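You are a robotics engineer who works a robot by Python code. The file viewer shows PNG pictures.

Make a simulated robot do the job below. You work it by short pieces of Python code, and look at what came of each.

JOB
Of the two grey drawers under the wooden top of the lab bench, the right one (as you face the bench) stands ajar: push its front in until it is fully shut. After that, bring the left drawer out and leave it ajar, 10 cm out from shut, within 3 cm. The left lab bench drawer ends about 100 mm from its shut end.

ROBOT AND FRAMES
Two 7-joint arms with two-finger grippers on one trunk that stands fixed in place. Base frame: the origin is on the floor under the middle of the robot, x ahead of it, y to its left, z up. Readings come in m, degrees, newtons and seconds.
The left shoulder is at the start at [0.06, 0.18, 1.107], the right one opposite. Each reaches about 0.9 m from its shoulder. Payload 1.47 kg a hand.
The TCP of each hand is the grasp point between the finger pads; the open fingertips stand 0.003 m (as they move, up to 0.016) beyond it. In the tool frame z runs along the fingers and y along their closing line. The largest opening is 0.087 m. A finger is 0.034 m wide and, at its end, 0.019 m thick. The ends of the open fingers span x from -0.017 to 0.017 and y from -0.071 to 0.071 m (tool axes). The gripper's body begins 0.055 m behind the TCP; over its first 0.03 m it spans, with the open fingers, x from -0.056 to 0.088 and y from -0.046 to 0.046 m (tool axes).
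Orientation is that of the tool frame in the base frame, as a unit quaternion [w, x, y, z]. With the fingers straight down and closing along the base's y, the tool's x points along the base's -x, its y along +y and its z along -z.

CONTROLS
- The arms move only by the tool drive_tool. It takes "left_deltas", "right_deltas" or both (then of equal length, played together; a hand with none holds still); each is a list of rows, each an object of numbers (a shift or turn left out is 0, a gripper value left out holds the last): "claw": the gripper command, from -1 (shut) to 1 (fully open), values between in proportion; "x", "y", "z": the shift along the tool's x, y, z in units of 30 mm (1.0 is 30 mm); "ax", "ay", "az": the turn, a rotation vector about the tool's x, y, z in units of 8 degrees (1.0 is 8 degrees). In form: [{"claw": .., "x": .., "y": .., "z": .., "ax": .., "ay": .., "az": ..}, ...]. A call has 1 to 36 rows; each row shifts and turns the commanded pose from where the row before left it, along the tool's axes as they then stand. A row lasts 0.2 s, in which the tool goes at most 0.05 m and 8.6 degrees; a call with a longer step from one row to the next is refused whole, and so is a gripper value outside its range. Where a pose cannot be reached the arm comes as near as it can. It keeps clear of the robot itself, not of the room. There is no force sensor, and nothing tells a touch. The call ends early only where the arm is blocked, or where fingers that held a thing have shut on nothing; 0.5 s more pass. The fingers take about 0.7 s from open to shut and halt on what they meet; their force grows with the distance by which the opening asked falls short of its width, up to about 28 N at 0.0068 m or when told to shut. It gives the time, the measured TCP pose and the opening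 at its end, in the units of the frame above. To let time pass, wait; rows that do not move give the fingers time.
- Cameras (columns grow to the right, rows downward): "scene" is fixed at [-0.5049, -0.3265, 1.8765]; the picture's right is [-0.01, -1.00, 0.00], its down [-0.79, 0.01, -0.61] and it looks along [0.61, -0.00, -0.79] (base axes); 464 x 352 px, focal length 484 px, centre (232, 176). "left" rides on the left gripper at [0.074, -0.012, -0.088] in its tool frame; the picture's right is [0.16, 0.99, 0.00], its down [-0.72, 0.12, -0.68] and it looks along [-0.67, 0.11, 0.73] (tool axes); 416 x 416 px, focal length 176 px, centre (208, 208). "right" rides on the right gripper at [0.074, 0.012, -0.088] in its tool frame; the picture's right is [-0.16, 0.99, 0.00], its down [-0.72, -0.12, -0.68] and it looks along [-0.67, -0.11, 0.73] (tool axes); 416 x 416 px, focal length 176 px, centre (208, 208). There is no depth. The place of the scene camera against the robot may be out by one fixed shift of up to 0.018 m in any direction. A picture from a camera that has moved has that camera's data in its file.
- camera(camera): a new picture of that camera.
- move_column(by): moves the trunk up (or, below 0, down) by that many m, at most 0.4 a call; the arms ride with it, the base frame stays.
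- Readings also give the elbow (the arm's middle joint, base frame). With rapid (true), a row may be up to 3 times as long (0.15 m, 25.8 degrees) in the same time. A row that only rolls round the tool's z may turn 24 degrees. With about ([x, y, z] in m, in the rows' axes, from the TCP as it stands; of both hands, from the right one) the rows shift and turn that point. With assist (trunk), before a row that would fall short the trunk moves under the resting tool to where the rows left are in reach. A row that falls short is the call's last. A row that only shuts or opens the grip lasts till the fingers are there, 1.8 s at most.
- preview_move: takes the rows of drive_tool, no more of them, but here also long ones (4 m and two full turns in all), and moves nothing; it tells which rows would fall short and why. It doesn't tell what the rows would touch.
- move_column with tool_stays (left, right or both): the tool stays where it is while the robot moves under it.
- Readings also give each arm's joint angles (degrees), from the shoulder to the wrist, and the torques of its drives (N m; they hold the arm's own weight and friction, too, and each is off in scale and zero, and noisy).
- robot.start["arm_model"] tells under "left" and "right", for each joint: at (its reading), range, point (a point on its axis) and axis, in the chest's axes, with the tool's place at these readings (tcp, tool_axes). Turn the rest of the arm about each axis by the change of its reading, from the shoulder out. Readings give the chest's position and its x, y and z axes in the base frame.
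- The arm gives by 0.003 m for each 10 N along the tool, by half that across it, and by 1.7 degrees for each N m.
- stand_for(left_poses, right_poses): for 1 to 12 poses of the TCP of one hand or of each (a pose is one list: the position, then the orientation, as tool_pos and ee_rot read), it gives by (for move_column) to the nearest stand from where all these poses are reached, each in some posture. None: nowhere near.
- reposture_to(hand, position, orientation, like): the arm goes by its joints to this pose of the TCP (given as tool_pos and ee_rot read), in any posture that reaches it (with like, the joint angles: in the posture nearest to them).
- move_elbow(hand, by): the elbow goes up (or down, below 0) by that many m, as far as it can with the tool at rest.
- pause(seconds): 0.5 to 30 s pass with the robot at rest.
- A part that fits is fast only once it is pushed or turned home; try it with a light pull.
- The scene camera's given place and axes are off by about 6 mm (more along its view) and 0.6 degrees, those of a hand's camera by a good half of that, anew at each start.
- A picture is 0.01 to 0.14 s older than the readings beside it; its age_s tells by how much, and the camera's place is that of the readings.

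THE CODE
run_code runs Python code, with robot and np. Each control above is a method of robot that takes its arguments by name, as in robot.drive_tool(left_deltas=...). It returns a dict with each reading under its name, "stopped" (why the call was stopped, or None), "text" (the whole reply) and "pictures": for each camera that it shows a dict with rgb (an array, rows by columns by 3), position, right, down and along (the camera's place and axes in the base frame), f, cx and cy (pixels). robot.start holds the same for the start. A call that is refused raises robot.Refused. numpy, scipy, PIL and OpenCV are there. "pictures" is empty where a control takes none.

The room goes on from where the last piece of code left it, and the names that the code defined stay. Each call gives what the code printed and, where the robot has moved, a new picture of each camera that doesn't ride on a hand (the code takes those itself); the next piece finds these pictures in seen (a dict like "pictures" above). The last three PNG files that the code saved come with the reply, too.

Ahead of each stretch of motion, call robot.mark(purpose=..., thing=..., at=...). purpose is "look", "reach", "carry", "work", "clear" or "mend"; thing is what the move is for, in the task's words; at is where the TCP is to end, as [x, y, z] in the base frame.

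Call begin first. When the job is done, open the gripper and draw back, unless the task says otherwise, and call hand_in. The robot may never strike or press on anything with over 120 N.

Request:
begin()

```text
The code runs in /workdir/runs/start0.
time: 0.0
left_tool_pos: [0.5929, -0.019, 1.0378]
left_ee_rot: [0.0, 0.0, 1.0, 0.001]
left_finger_gap: 0.0867
left_joint angles: [-28.1, 46.9, -7.8, 80.8, -14.6, 61.2, 30.4]
left_joint torques: [-5.99, -20.68, 1.91, -8.82, 0.11, 0.01, 0.01]
left_elbow: [0.3192, 0.1333, 1.3603]
right_tool_pos: [0.0686, -0.5815, 0.9775]
right_ee_rot: [-0.001, -0.001, 1.0, 0.0]
right_finger_gap: 0.0872
right_joint angles: [82.6, 3.9, -6.3, 121.8, 0.0, 34.3, -88.8]
right_joint torques: [0.31, -12.92, -1.05, -5.67, 0.08, 0.16, 0.15]
right_elbow: [0.0644, -0.3606, 1.4243]
trunk travel left (down, up): [-0.107, 0.123]
chest position: [0.0308, -0.0003, 1.1093]
chest axes: [[1.0, 0.0004, 0.0], [-0.0004, 1.0, 0.0], [0.0, 0.0, 1.0]]
at 0 s; pictures: scene
```

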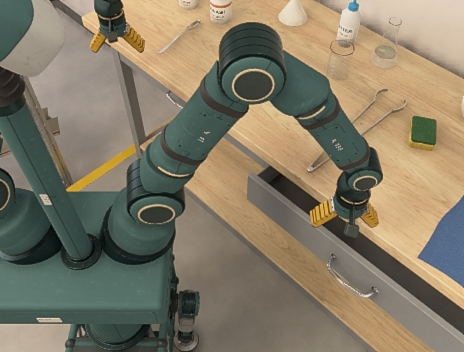

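```python
from PIL import Image
import json
print(robot.start.keys())
print(robot.start['text'])
print(robot.start['arm_model'])
P={}
for c in ['scene','left','right']:
    r=robot.camera(camera=c)
    p=r['pictures'][c]; P[c]=p
    print(c,{k:v for k,v in p.items() if k!='rgb'})
    im=Image.fromarray(p['rgb']); im.resize((im.width*3,im.height*3),Image.LANCZOS).save(f'{c}0.png')
```

```text
dict_keys(['stopped', 'text', 'time', 'left_tool_pos', 'left_ee_rot', 'left_finger_gap', 'left_joint angles', 'left_joint torques', 'left_elbow', 'right_tool_pos', 'right_ee_rot', 'right_finger_gap', 'right_joint angles', 'right_joint torques', 'right_elbow', 'trunk travel left (down, up)', 'chest position', 'chest axes', 'pictures', 'arm_model'])
time: 0.0
left_tool_pos: [0.5929, -0.019, 1.0378]
left_ee_rot: [0.0, 0.0, 1.0, 0.001]
left_finger_gap: 0.0867
left_joint angles: [-28.1, 46.9, -7.8, 80.8, -14.6, 61.2, 30.4]
left_joint torques: [-5.99, -20.68, 1.91, -8.82, 0.11, 0.01, 0.01]
left_elbow: [0.3192, 0.1333, 1.3603]
right_tool_pos: [0.0686, -0.5815, 0.9775]
right_ee_rot: [-0.001, -0.001, 1.0, 0.0]
right_finger_gap: 0.0872
right_joint angles: [82.6, 3.9, -6.3, 121.8, 0.0, 34.3, -88.8]
right_joint torques: [0.31, -12.92, -1.05, -5.67, 0.08, 0.16, 0.15]
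right_elbow: [0.0644, -0.3606, 1.4243]
trunk travel left (down, up): [-0.107, 0.123]
chest position: [0.0308, -0.0003, 1.1093]
chest axes: [[1.0, 0.0004, 0.0], [-0.0004, 1.0, 0.0], [0.0, 0.0, 1.0]]
{'left': {'at': [-28.06, 46.89, -7.85, 80.79, -14.62, 61.18, 30.35], 'range': [[-129.0, 129.0], [-84.0, 118.0], [-147.0, 147.0], [2.0, 147.0], [-164.0, 164.0], [-115.0, 115.0], [-172.0, 172.0]], 'point': [[0.03, 0.1229, -0.1556], [0.03, 0.1797, 0.0], [0.1004, 0.1701, 0.083], [0.2893, 0.1313, 0.2536], [0.3905, 0.0831, 0.2336], [0.5633, -0.018, 0.1235], [0.5633, -0.018, 0.0535]], 'axis': [[0.0, 0.3429, 0.9394], [0.4703, 0.829, -0.3026], [-0.6443, 0.0882, -0.7597], [0.3836, 0.8966, -0.2212], [-0.7563, 0.4425, 0.482], [0.505, 0.8631, 0.0], [-0.0001, 0.0, 1.0]], 'slides': [False, False, False, False, False, False, False], 'tcp': [0.5633, -0.018, -0.0689], 'tool_axes': [[-1.0, -0.0004, -0.0001], [-0.0004, 1.0, 0.0], [0.0001, 0.0, -1.0]]}, 'right': {'at': [82.63, 3.89, -6.27, 121.77, 0.03, 34.32, -88.83], 'range': [[-129.0, 129.0], [-84.0, 118.0], [-147.0, 147.0], [2.0, 147.0], [-164.0, 164.0], [-115.0, 115.0], [-172.0, 172.0]], 'point': [[0.03, -0.1229, -0.1556], [0.03, -0.1797, 0.0], [0.031, -0.224, 0.0998], [0.0339, -0.3615, 0.3176], [0.0358, -0.4531, 0.2499], [0.0384, -0.5819, 0.0612], [0.0384, -0.5819, -0.0088]], 'axis': [[0.0, 0.3429, -0.9394], [0.9917, 0.1206, 0.044], [0.0087, -0.4053, 0.9142], [0.9998, 0.0208, -0.0003], [0.0115, -0.5637, -0.8259], [0.9998, 0.0204, 0.0], [0.0, 0.0, -1.0]], 'slides': [False, False, False, False, False, False, False], 'tcp': [0.0384, -0.5819, -0.1312], 'tool_axes': [[-1.0, 0.0, 0.0], [0.0, 1.0, 0.0], [0.0, 0.0, -1.0]]}}
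scene {'position': array([-0.5049, -0.3265,  1.8765]), 'right': array([-0.0077, -1.    ,  0.    ]), 'down': array([-0.7914,  0.0061, -0.6113]), 'along': array([ 0.6112, -0.0047, -0.7914]), 'f': 483.6, 'cx': 232.0, 'cy': 176.0, 'age_s': 0.122}
left {'position': array([ 0.5174, -0.0294,  1.127 ]), 'right': array([-1.581e-01,  9.874e-01,  2.000e-04]), 'down': array([0.7234, 0.1157, 0.6808]), 'along': array([ 0.6721,  0.1077, -0.7326]), 'f': 175.5, 'cx': 208.0, 'cy': 208.0, 'age_s': 0.024}
right {'position': array([-0.006 , -0.5699,  1.0638]), 'right': array([ 1.578e-01,  9.875e-01, -3.000e-04]), 'down': array([ 0.7246, -0.1156,  0.6794]), 'along': array([ 0.6708, -0.1074, -0.7338]), 'f': 175.5, 'cx': 208.0, 'cy': 208.0, 'age_s': 0.032}
at 0 s; pictures: scene0.png, left0.png, right0.png
```

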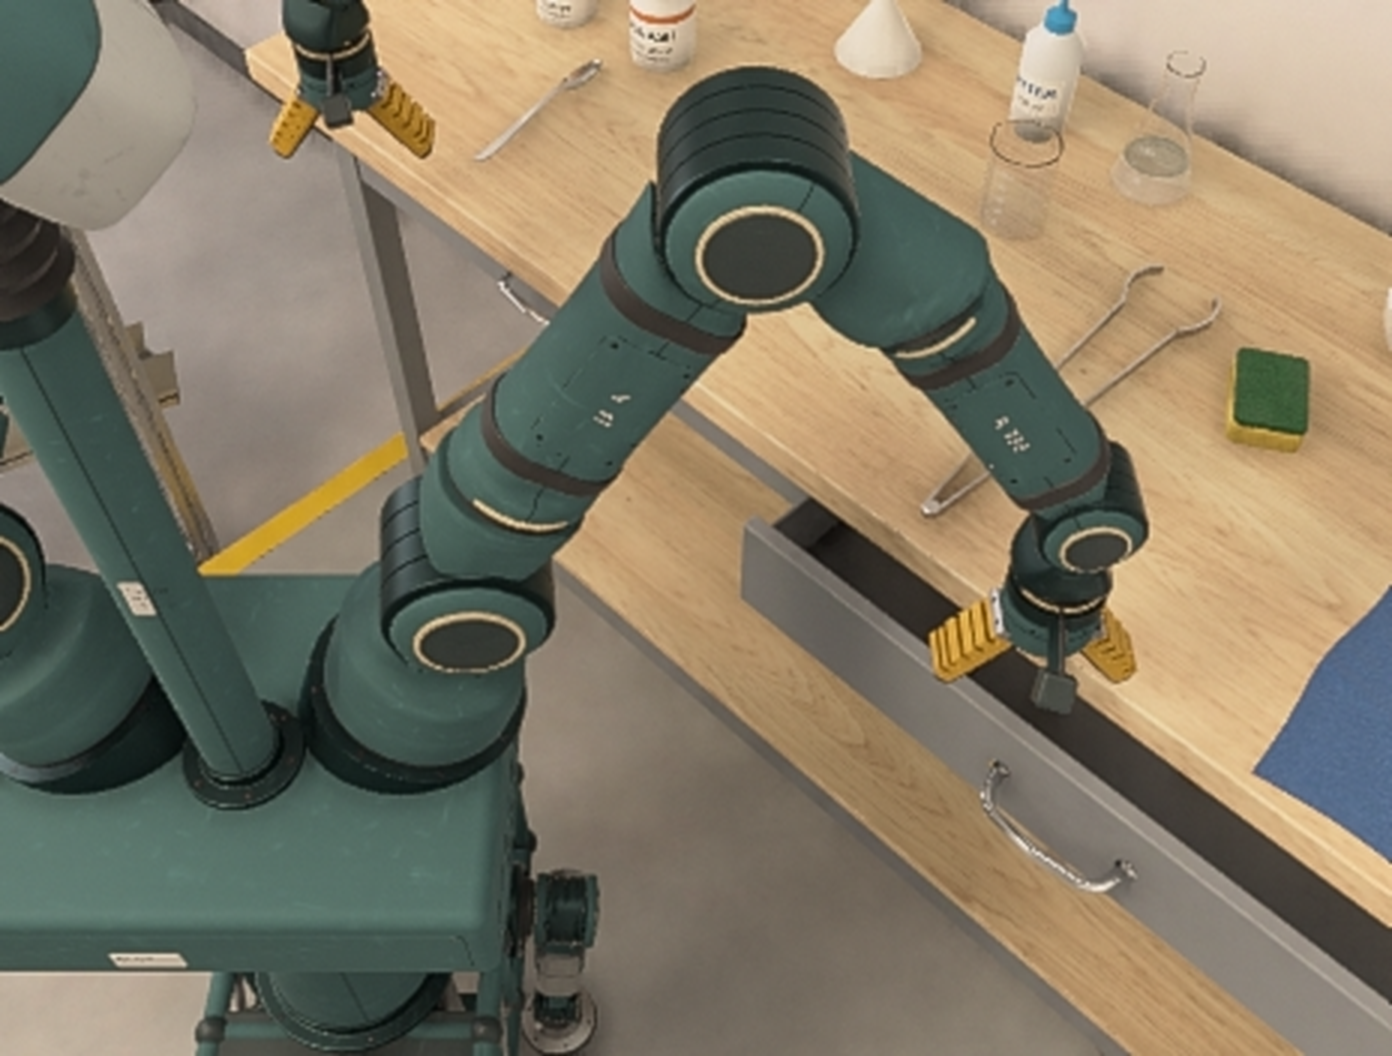

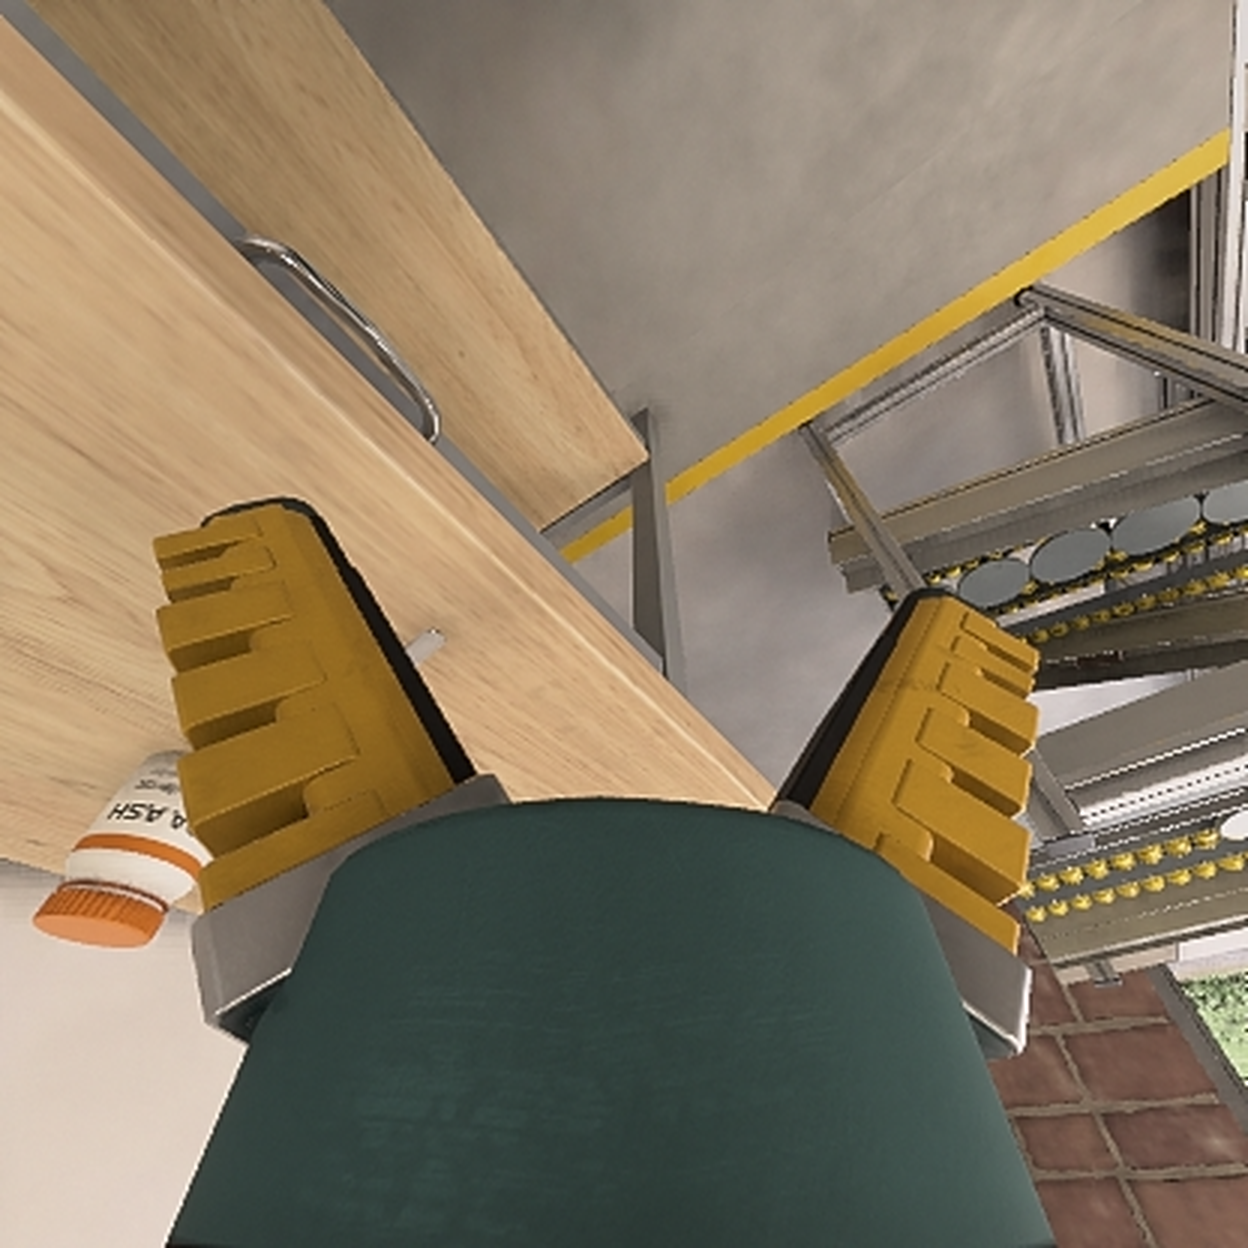

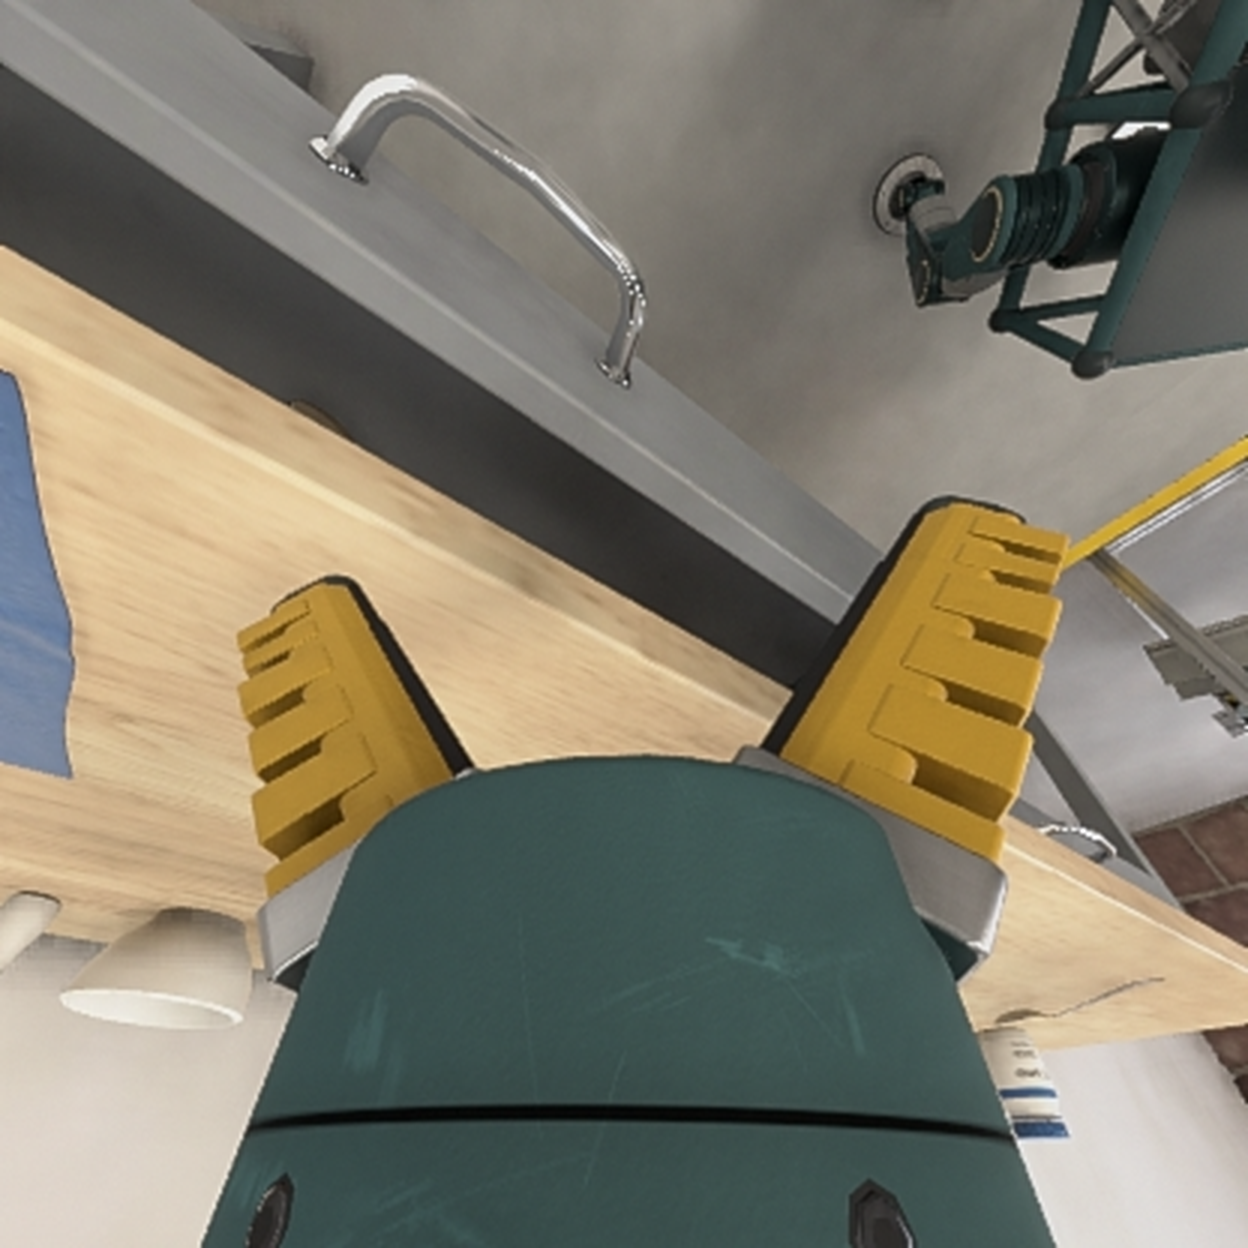

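```python
def ray(p,u,v,s=3):
    u=(u+0.5)/s-0.5 if s!=1 else u; v=(v+0.5)/s-0.5 if s!=1 else v
    d=np.array(p['along'])+np.array(p['right'])*(u-p['cx']+0.5)/p['f']+np.array(p['down'])*(v-p['cy']+0.5)/p['f']
    return np.array(p['position']),d/np.linalg.norm(d)
def tri(*rs):
    A=np.zeros((3,3));b=np.zeros(3)
    for o,d in rs:
        M=np.eye(3)-np.outer(d,d);A+=M;b+=M@o
    x=np.linalg.solve(A,b)
    return x,[round(float(np.linalg.norm((np.eye(3)-np.outer(d,d))@(x-o))),4) for o,d in rs]
def proj(p,X,s=3):
    d=np.array(X)-p['position'];z=d@p['along']
    return np.array([(d@p['right']/z*p['f']+p['cx'])*s,(d@p['down']/z*p['f']+p['cy'])*s])
def atz(r,z):
    o,d=r;return o+d*(z-o[2])/d[2]
np.set_printoptions(precision=4,suppress=True)
S,L,R=P['scene'],P['left'],P['right']
a=tri(ray(S,998,770),ray(R,615,373));b=tri(ray(S,1125,868),ray(R,335,160))
print(a,b,np.linalg.norm(a[0]-b[0]))
print(tri(ray(S,505,278),ray(L,435,440)))
print(tri(ray(S,505,282),ray(L,435,425),ray(R,1113,852)))
def crop(p,box,k,name):
    im=Image.fromarray(p['rgb']).crop(box); im.resize((im.width*k,im.height*k),Image.BICUBIC).save(name)
crop(S,(230,150,464,352),6,'a.png')
crop(S,(70,0,290,190),6,'b.png')
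crop(L,(0,0,270,280),5,'c.png')
```

```text
(array([ 0.0822, -0.588 ,  0.7767]), [0.0005, 0.0005]) (array([-0.0171, -0.6742,  0.8012]), [0.0033, 0.0033]) 0.1336749322054653
(array([ 0.6827, -0.1282,  0.7886]), [0.0012, 0.0012])
(array([ 0.6628, -0.1252,  0.8036]), [0.0057, 0.0037, 0.0041])
at 0 s; pictures: a.png, b.png, c.png
```

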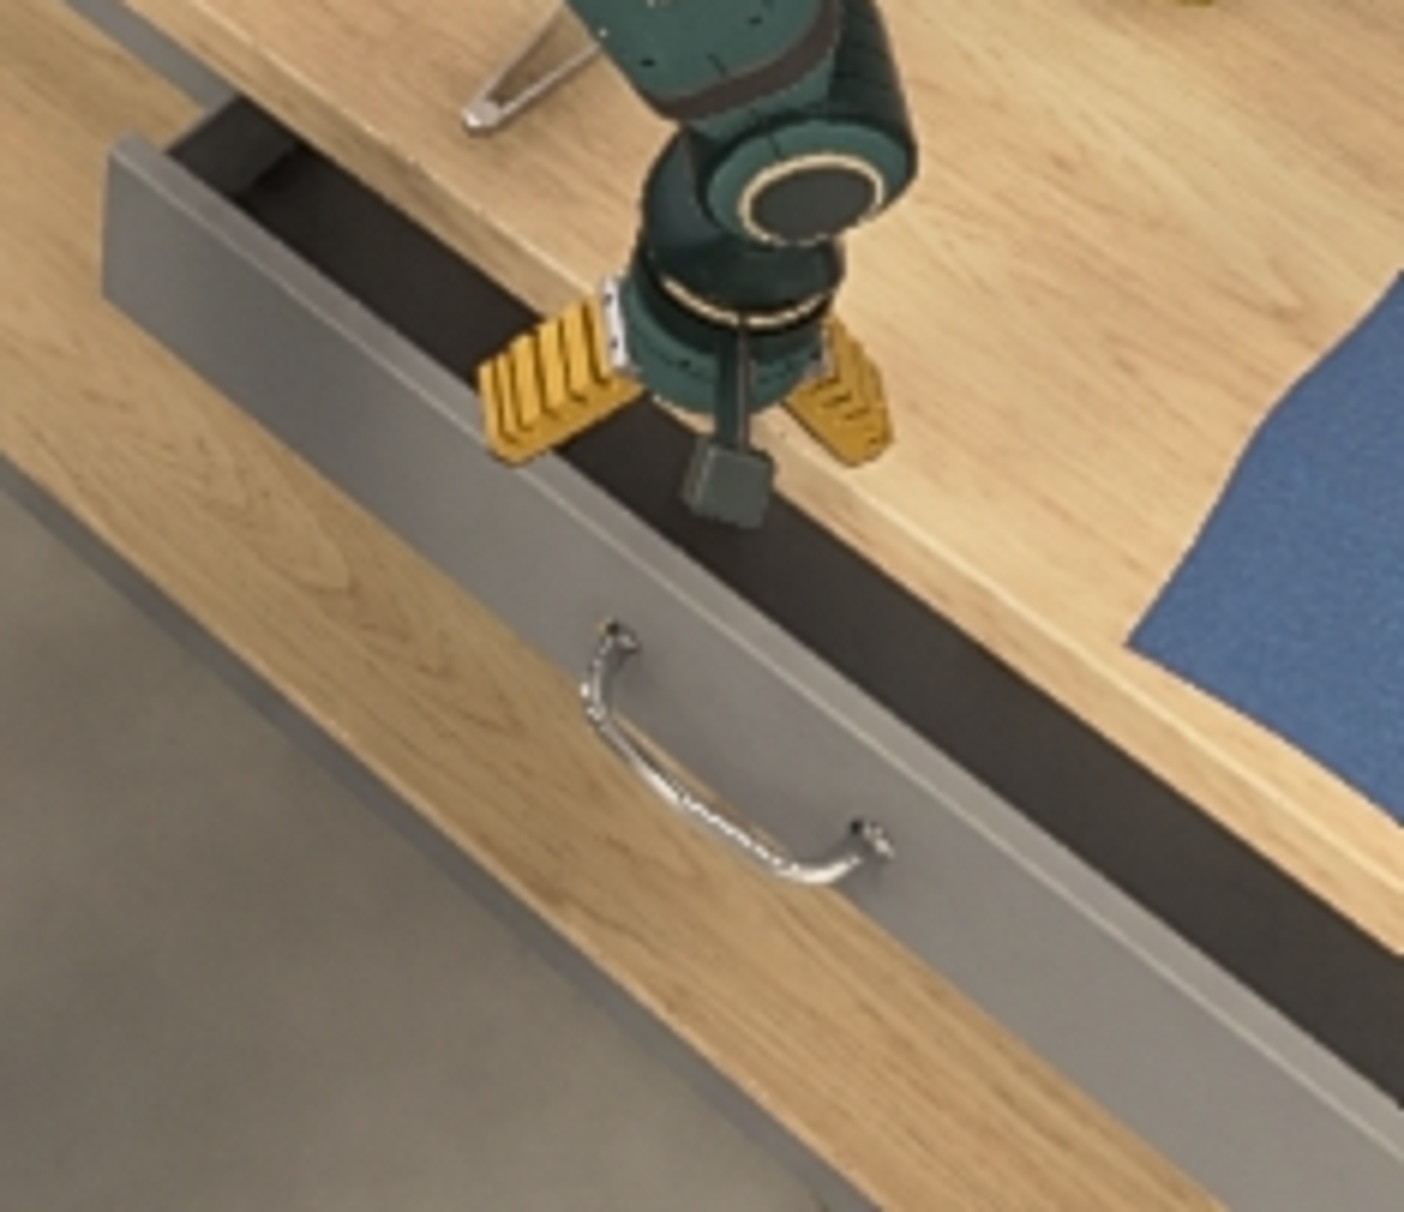

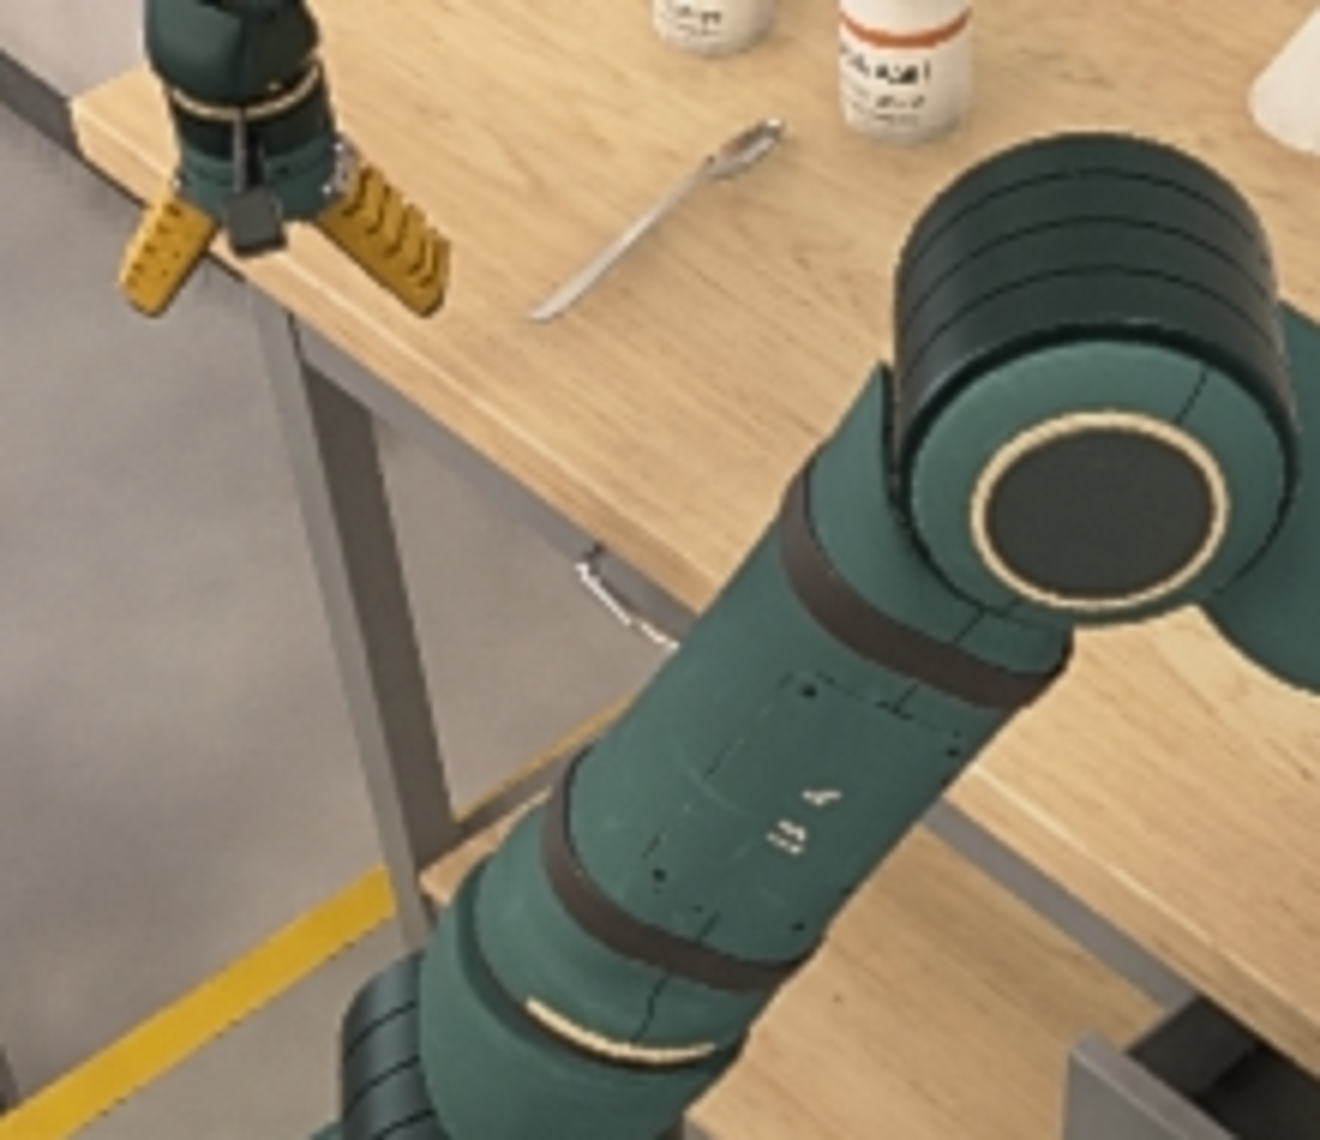

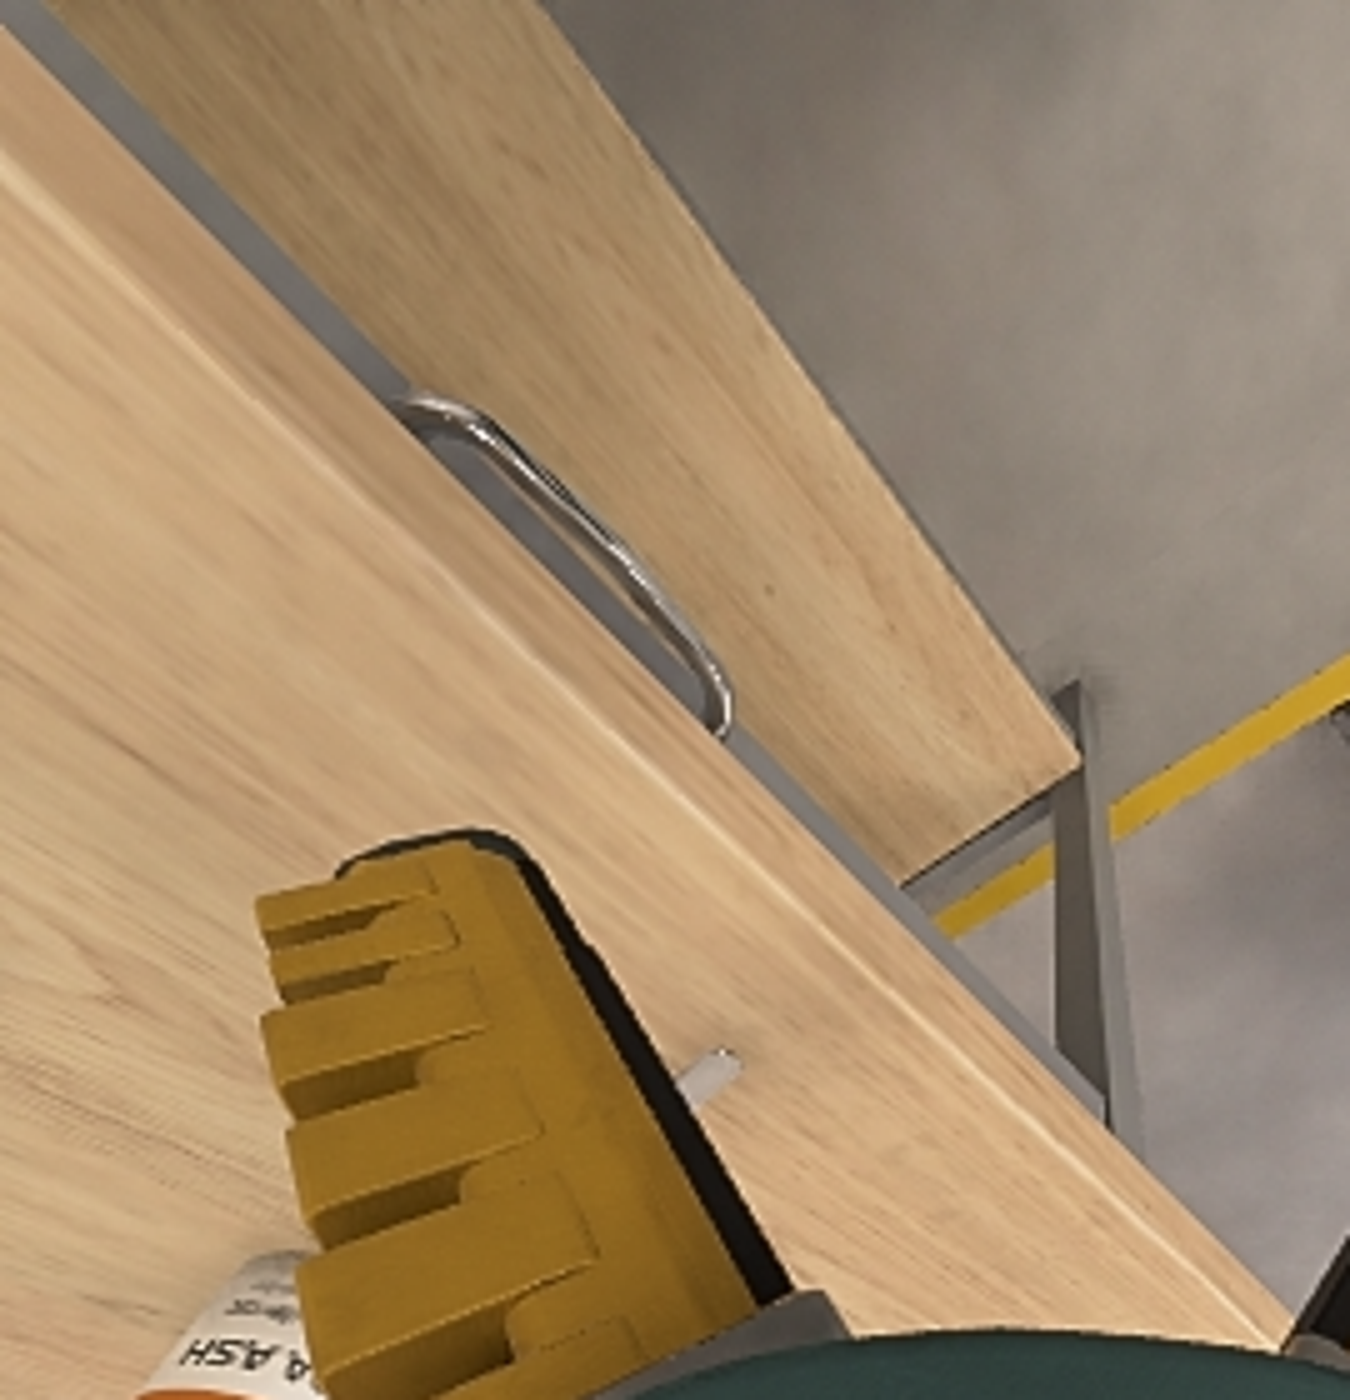

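```python
from scipy import ndimage as ndi, optimize as opt
from scipy.spatial.transform import Rotation as Rot
from PIL import ImageDraw
def edge(p,a,b,s=3,n=14,w=2.5,mode='grad'):
    # a,b in s-scaled px (continuous coords), returns points in continuous 1x coords
    img=p['rgb'].astype(float); a=np.array(a)/s;b=np.array(b)/s
    t=(b-a)/np.linalg.norm(b-a);nn=np.array([-t[1],t[0]]);out=[]
    ks=np.arange(-w-1,w+1.01,0.1)
    for f in np.linspace(0,1,n):
        c=a+(b-a)*f
        prof=np.zeros((len(ks),3))
        for dt in np.linspace(-2,2,5):
            q=c[None]+ks[:,None]*nn+dt*t-0.5
            for ch in range(3): prof[:,ch]+=ndi.map_coordinates(img[...,ch],[q[:,1],q[:,0]],order=1,mode='nearest')
        prof=ndi.gaussian_filter1d(prof,5,axis=0,mode='nearest')
        g=np.linalg.norm(np.gradient(prof,axis=0),axis=1) if mode=='grad' else prof.sum(1)
        g[:10]=0;g[-10:]=0
        out.append(c+ks[np.argmax(g)]*nn)
    return np.array(out)
obs=[ # cam, line, pts
('scene','top',edge(S,(1130,735),(1385,892),mode='b')),
('scene','top',edge(S,(710,385),(970,585),mode='b')),
('scene','top',edge(S,(400,172),(560,284),mode='b')),
('scene','tb',edge(S,(1110,718),(1385,924))),
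('scene','tb',edge(S,(820,503),(950,605))),
('scene','tb',edge(S,(365,162),(490,264))),
('scene','lb',edge(S,(400,207),(490,279))),
('scene','lb',edge(S,(680,417),(785,500))),
('scene','rb',edge(S,(750,604),(970,785))),
('scene','rb',edge(S,(1125,905),(1295,1048))),
('scene','rtb',edge(S,(780,533),(920,645))),
('scene','rtb',edge(S,(985,690),(1385,1000))),
('scene','rtf',edge(S,(985,705),(1385,1027),mode='b')),
('scene','rtf',edge(S,(760,535),(920,660),mode='b')),
('scene','sh',edge(S,(570,570),(1120,1047))),
('left','top',edge(L,(10,110),(740,775),mode='b',w=3)),
('left','tb',edge(L,(10,24),(220,230))),
('left','tb',edge(L,(460,470),(760,790))),
('left','lb',edge(L,(35,8),(230,215))),
('left','lb',edge(L,(455,445),(530,525))),
('left','sh',edge(L,(335,15),(610,400))),
('right','top',edge(R,(10,325),(740,722),mode='b',w=3)),
('right','tb',edge(R,(10,250),(280,400))),
('right','tb',edge(R,(370,450),(780,685))),
('right','rtb',edge(R,(10,70),(820,617))),
('right','rtf',edge(R,(30,25),(830,595),mode='b',w=3)),
('right','rb',edge(R,(670,385),(870,545))),
('right','rb',edge(R,(410,172),(580,310))),
]
for c in P:
    im=Image.fromarray(P[c]['rgb']);im=im.resize((im.width*3,im.height*3),Image.BICUBIC);d=ImageDraw.Draw(im)
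    for cc,l,pts in obs:
        if cc==c:
            for q in pts*3:d.ellipse([q[0]-2,q[1]-2,q[0]+2,q[1]+2],fill='red')
    im.save(c+'_e.png')
```

```text
at 0 s; pictures: scene_e.png, left_e.png, right_e.png
```

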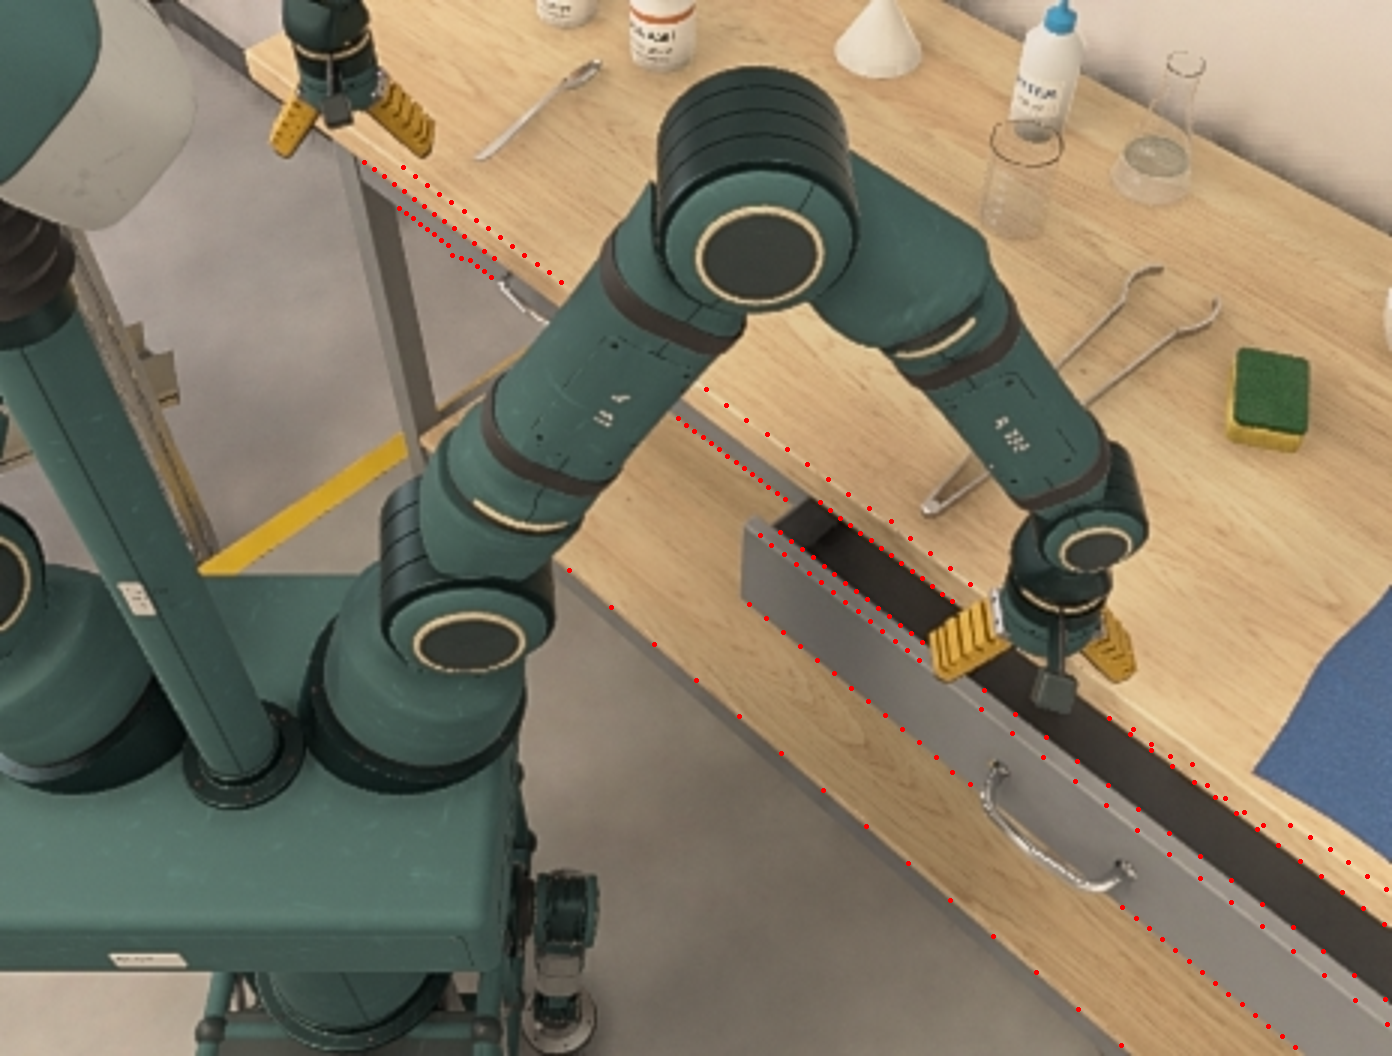

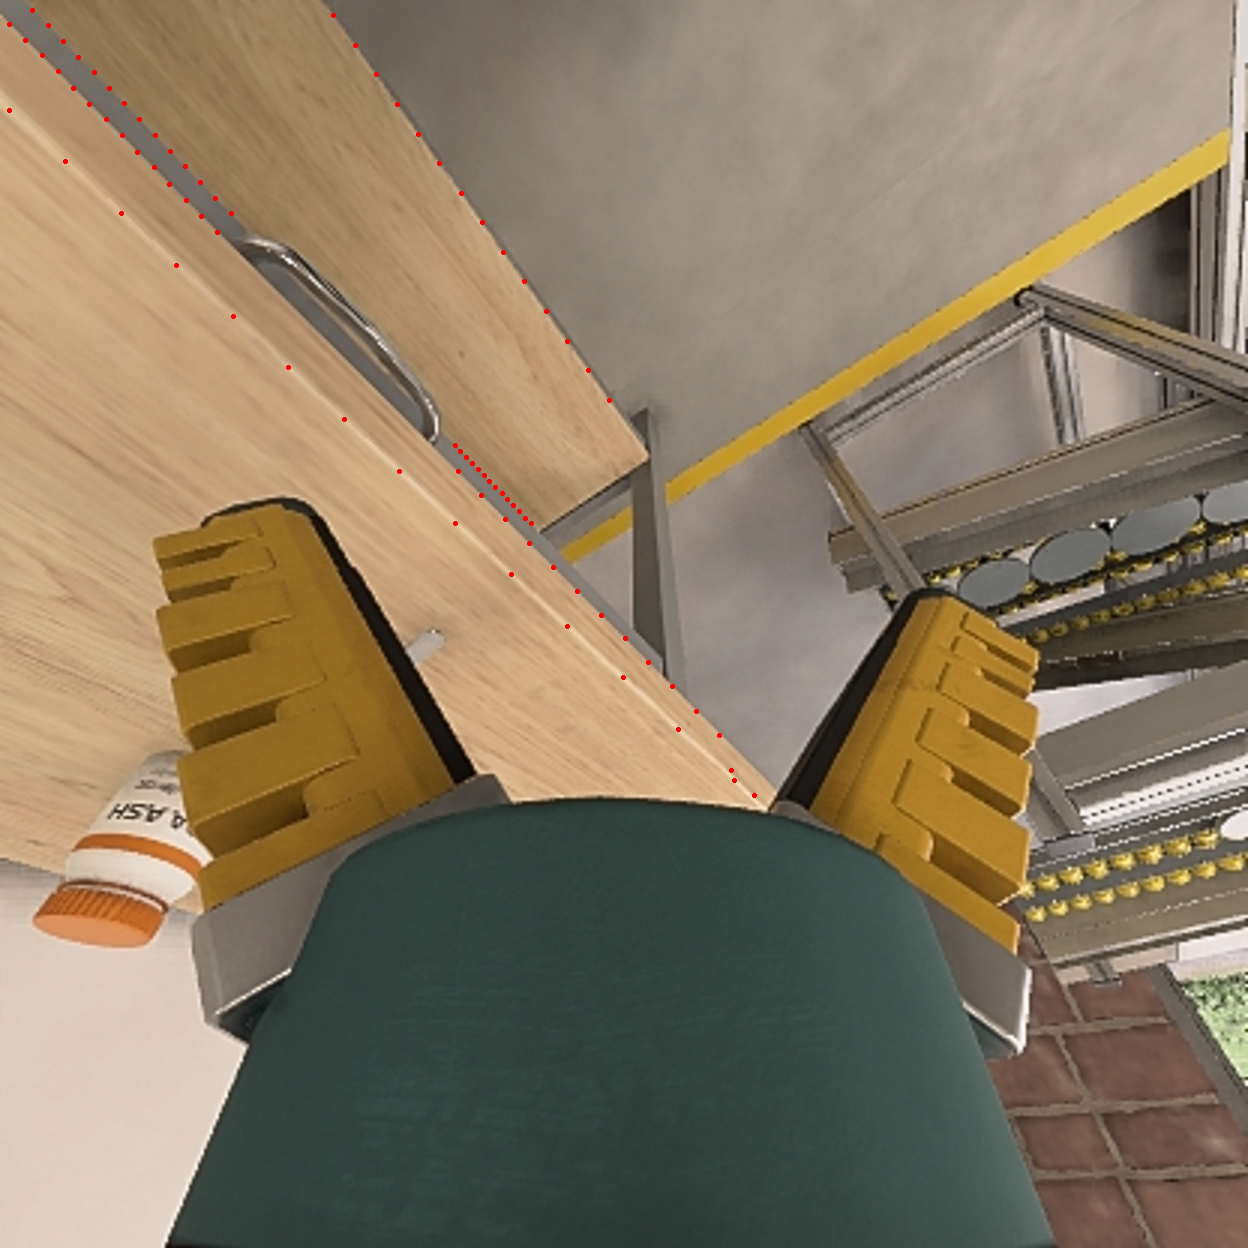

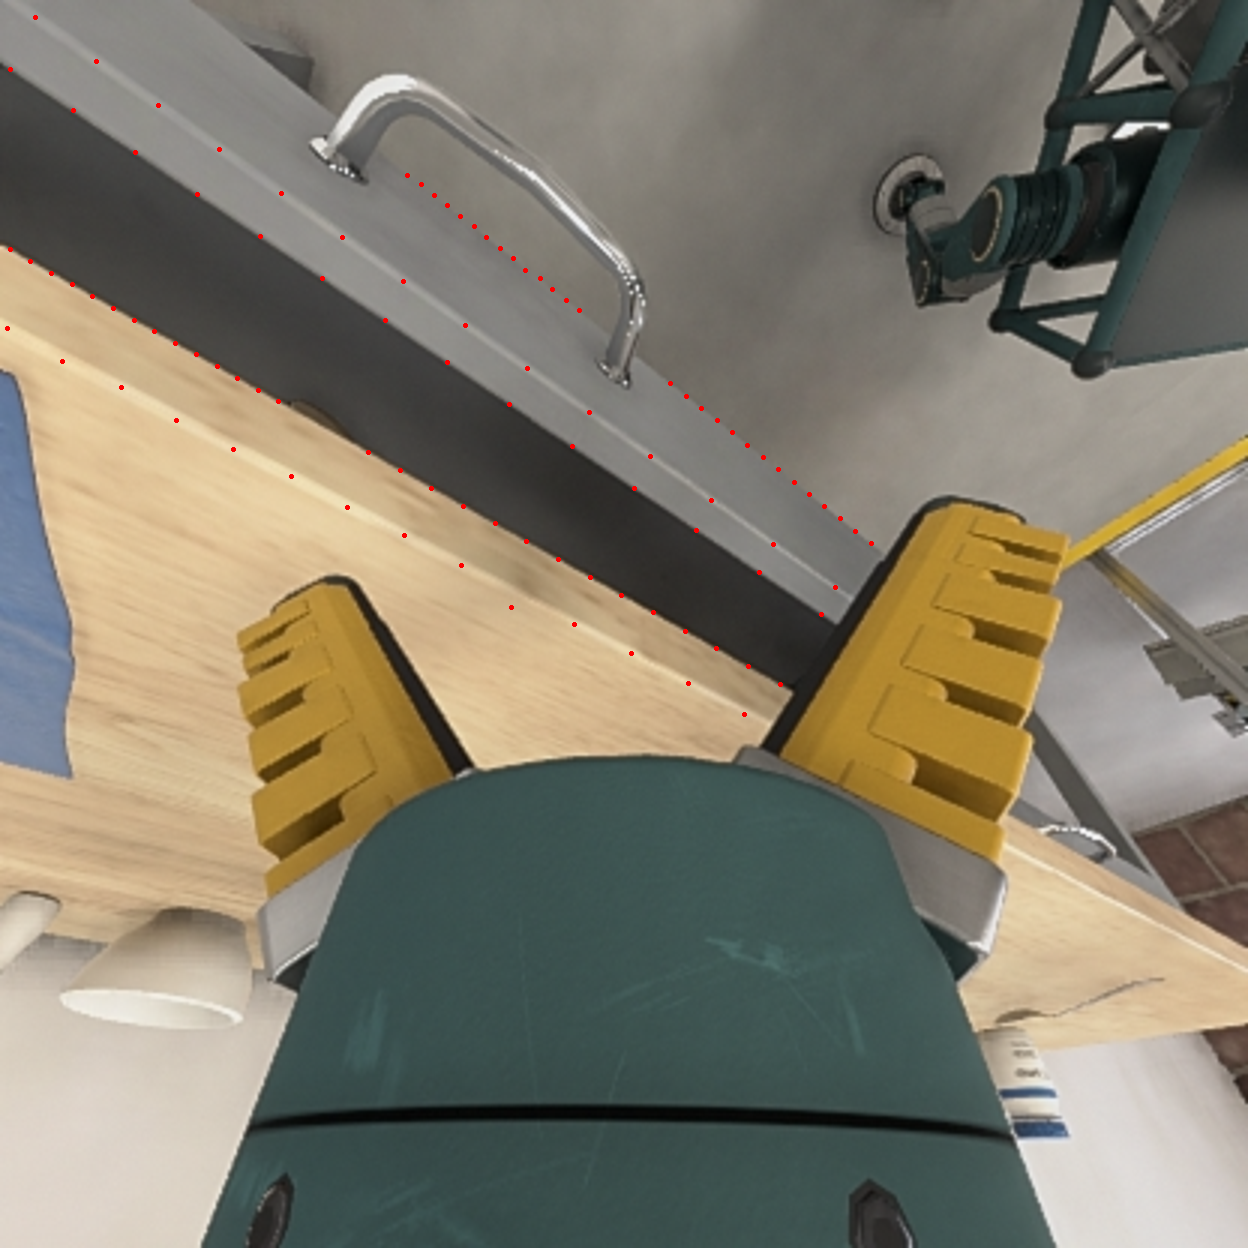

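```python
obs[0]=('scene','top',obs[0][2][8:])
obs[3]=('scene','tb',edge(S,(1110,723),(1385,928)))
# point correspondences (3x px)
pts={'hL':[('scene',(690+617/2,450+635/2)),('right',(615,374))],
     'hR':[('scene',(690+872/2,450+838/2)),('right',(337,161))],
     'cloth':[('scene',(690+1127/2,450+642/2)),('right',(12,373))],
     'spoon':[('scene',(210+535/2,319/2)),('left',(441,631)),('right',(1164,979))],
     }
names=['th','ntop','ztop','ztb','nl','zb','nr','zt','nrb','nsh','zsh','sL','sR','zh','cs','cn','ss','sn']
x0=dict(th=np.radians(41),ntop=-.57,ztop=.88,ztb=.85,nl=-.6,zb=.73,nr=-.5,zt=.84,nrb=-.52,nsh=-.6,zsh=.2,sL=-.32,sR=-.45,zh=.79,cs=-.5,cn=-.6,ss=.4,sn=-.65)
def axes(th): return np.array([np.cos(th),np.sin(th),0]),np.array([-np.sin(th),np.cos(th),0])
Z=np.array([0,0,1.])
def corr(p,v):
    Rr=Rot.from_rotvec(v[3:]).as_matrix();q=dict(p);q['position']=p['position']+v[:3]
    for k in('right','down','along'):q[k]=Rr@p[k]
    return q
def lineres(p,X,e,uv):
    nrm=np.cross(X-p['position'],e);l=np.array([nrm@p['right'],nrm@p['down'],nrm@p['along']])
    return ((uv[:,0]-p['cx'])*l[0]+(uv[:,1]-p['cy'])*l[1]+p['f']*l[2])/np.hypot(l[0],l[1])
def res(x,show=False):
    m=dict(zip(names,x));cv=x[len(names):].reshape(3,6)
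    C={c:corr(P[c],cv[i]) for i,c in enumerate(['scene','left','right'])}
    e,n=axes(m['th'])
    Ls=dict(top=(m['ntop']-.001,m['ztop']-.001),tb=(m['ntop'],m['ztb']),lb=(m['nl'],m['zb']),rb=(m['nr'],m['zb']),rtf=(m['nr']-.0005,m['zt']-.0005),rtb=(m['nrb'],m['zt']),sh=(m['nsh'],m['zsh']))
    r=[]
    for c,l,uv in obs:
        rr=lineres(C[c],n*Ls[l][0]+Z*Ls[l][1],e,uv);r+=list(rr/0.7)
        if show:print(c,l,np.round(np.median(rr),2),np.round(rr.std(),2))
    Xs=dict(hL=e*m['sL']+n*m['nr']+Z*m['zh'],hR=e*m['sR']+n*m['nr']+Z*m['zh'],cloth=e*m['cs']+n*m['cn']+Z*(m['ztop']+.002),spoon=e*m['ss']+n*m['sn']+Z*(m['ztop']+.003))
    for k,v in pts.items():
        for c,uv in v:
            rr=(proj(C[c],Xs[k])-uv)/3;r+=list(rr/0.7)
            if show:print(k,c,rr)
    r+=list(cv[0,:3]/.009)+list(cv[0,3:]/np.radians(.4))
    for i in(1,2):r+=list(cv[i,:3]/.0025)+list(cv[i,3:]/np.radians(.25))
    return np.array(r)
sol=opt.least_squares(res,np.r_[[x0[k] for k in names],np.zeros(18)],loss='soft_l1',x_scale=0.01)
res(sol.x,True)
sd=np.sqrt(np.diag(np.linalg.inv(sol.jac.T@sol.jac)))
M=dict(zip(names,sol.x))
for k,v,s in zip(names,sol.x,sd):print(k,round(v,4),round(s,4))
print(np.degrees(M['th']));cv=sol.x[len(names):].reshape(3,6);print(cv)
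```

```text
scene top -0.14 0.51
scene top 0.13 0.36
scene top 0.14 0.2
scene tb -0.01 0.06
scene tb -0.11 0.07
scene tb 0.01 0.05
scene lb -0.13 0.58
scene lb 0.13 0.06
scene rb -0.06 0.18
scene rb 0.14 0.1
scene rtb -0.04 0.05
scene rtb -0.03 0.03
scene rtf -0.05 0.14
scene rtf -0.04 0.09
scene sh -0.0 0.06
left top 0.04 0.13
left tb -0.04 0.03
left tb -0.14 2.13
left lb -0.01 0.1
left lb -0.03 0.06
left sh 0.01 0.07
right top -0.13 1.33
right tb 0.06 0.04
right tb 0.01 0.08
right rtb 0.03 0.08
right rtf 0.05 0.12
right rb -0.01 0.05
right rb -0.05 0.18
hL scene [-0.105  0.162]
hL right [-0.0761  0.1164]
hR scene [-0.0519  0.2376]
hR right [-0.1304  0.2454]
cloth scene [-0.3097  1.0721]
cloth right [-0.0826  0.2619]
spoon scene [-0.4322 -0.048 ]
spoon left [ 0.0122 -0.1369]
spoon right [-0.3772  0.0096]
th 0.781 0.0032
ntop -0.5371 0.0027
ztop 0.8988 0.0031
ztb 0.8617 0.0035
nl -0.5885 0.0032
zb 0.7464 0.0045
nr -0.4703 0.0025
zt 0.8631 0.0034
nrb -0.4858 0.0026
nsh -0.5888 0.0057
zsh 0.2558 0.0153
sL -0.3616 0.0031
sR -0.49 0.0035
zh 0.8015 0.0042
cs -0.5223 0.0039
cn -0.5491 0.003
ss 0.4573 0.0043
sn -0.5982 0.0035
44.74711720736538
[[-0.0018 -0.0049  0.0106 -0.0024  0.0022  0.0052]
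 [ 0.0001 -0.0009 -0.0008 -0.0022  0.      0.0017]
 [ 0.      0.0013  0.0002 -0.009   0.0016 -0.0027]]
at 0 s; pictures: none, as the robot has not moved
```

```python
C={c:corr(P[c],cv[i]) for i,c in enumerate(['scene','left','right'])}
e,n=axes(M['th'])
def B(X):return np.array([X@e,X@n,X[2]])
def W(s,nn,z):return e*s+n*nn+Z*z
def ray(p,u,v,s=3):
    d=np.array(p['along'])+np.array(p['right'])*(u/s-p['cx'])/p['f']+np.array(p['down'])*(v/s-p['cy'])/p['f']
    return np.array(p['position']),d/np.linalg.norm(d)
for uv in [(337,161),(365,115),(400,88),(450,115),(535,183),(610,255),(635,295),(628,340),(615,374)]:print('R',B(atz(ray(C['right'],*uv),.802)))
for uv in [(617,635),(594,695),(620,745),(700,812),(770,860),(815,872),(872,838)]:print('S',B(atz(ray(C['scene'],690+uv[0]/2,450+uv[1]/2),.802)))
for uv in [(400,415),(440,408),(485,432),(600,548),(700,660),(724,700),(718,735)]:print('L',B(atz(ray(C['left'],*uv,s=5),.802)))
print('r drawer left top corner',B(atz(ray(C['scene'],690+112/2,450+152/2),.863)))
print('l drawer left bottom corner',B(atz(ray(C['left'],1103,1100,s=5),.746)),B(atz(ray(C['scene'],210+303/2,360/2),.746)))
for k in ['left_tool_pos','right_tool_pos','left_elbow','right_elbow']:print(k,B(np.array(robot.start[k])))
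print(B(np.array([.06,.18,1.107])),B(np.array([.06,-.18,1.107])))
# robot chest corner
for uv,z in [((490,940),1.0),((520,760),1.0),((200,575),1.0),((360,575),1.0)]:print(atz(ray(C['scene'],*uv),z))
```

```text
R [-0.4897 -0.4698  0.802 ]
R [-0.4851 -0.4512  0.802 ]
R [-0.4773 -0.4371  0.802 ]
R [-0.4604 -0.4332  0.802 ]
R [-0.4264 -0.4316  0.802 ]
R [-0.3902 -0.4334  0.802 ]
R [-0.3733 -0.4387  0.802 ]
R [-0.3654 -0.4546  0.802 ]
R [-0.3617 -0.4699  0.802 ]
S [-0.3617 -0.4705  0.802 ]
S [-0.3722 -0.4417  0.802 ]
S [-0.3937 -0.4314  0.802 ]
S [-0.4345 -0.4308  0.802 ]
S [-0.4666 -0.4339  0.802 ]
S [-0.4822 -0.4425  0.802 ]
S [-0.4898 -0.4705  0.802 ]
L [ 0.2672 -0.5691  0.802 ]
L [ 0.2733 -0.5575  0.802 ]
L [ 0.2846 -0.552   0.802 ]
L [ 0.3248 -0.5508  0.802 ]
L [ 0.368  -0.5525  0.802 ]
L [ 0.3827 -0.5568  0.802 ]
L [ 0.3904 -0.5691  0.802 ]
r drawer left top corner [-0.0668 -0.4693  0.863 ]
l drawer left bottom corner [ 0.6981 -0.5894  0.746 ] [ 0.691  -0.5877  0.746 ]
left_tool_pos [ 0.4077 -0.4309  1.0378]
right_tool_pos [-0.3606 -0.4613  0.9775]
left_elbow [ 0.3205 -0.13    1.3603]
right_elbow [-0.2081 -0.3014  1.4243]
[0.1693 0.0856 1.107 ] [-0.0841 -0.1701  1.107 ]
[-0.1535 -0.204   1.    ]
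[-0.0255 -0.2138  1.    ]
[0.131  0.0379 1.    ]
[ 0.1309 -0.0823  1.    ]
at 0 s; pictures: none, as the robot has not moved
```

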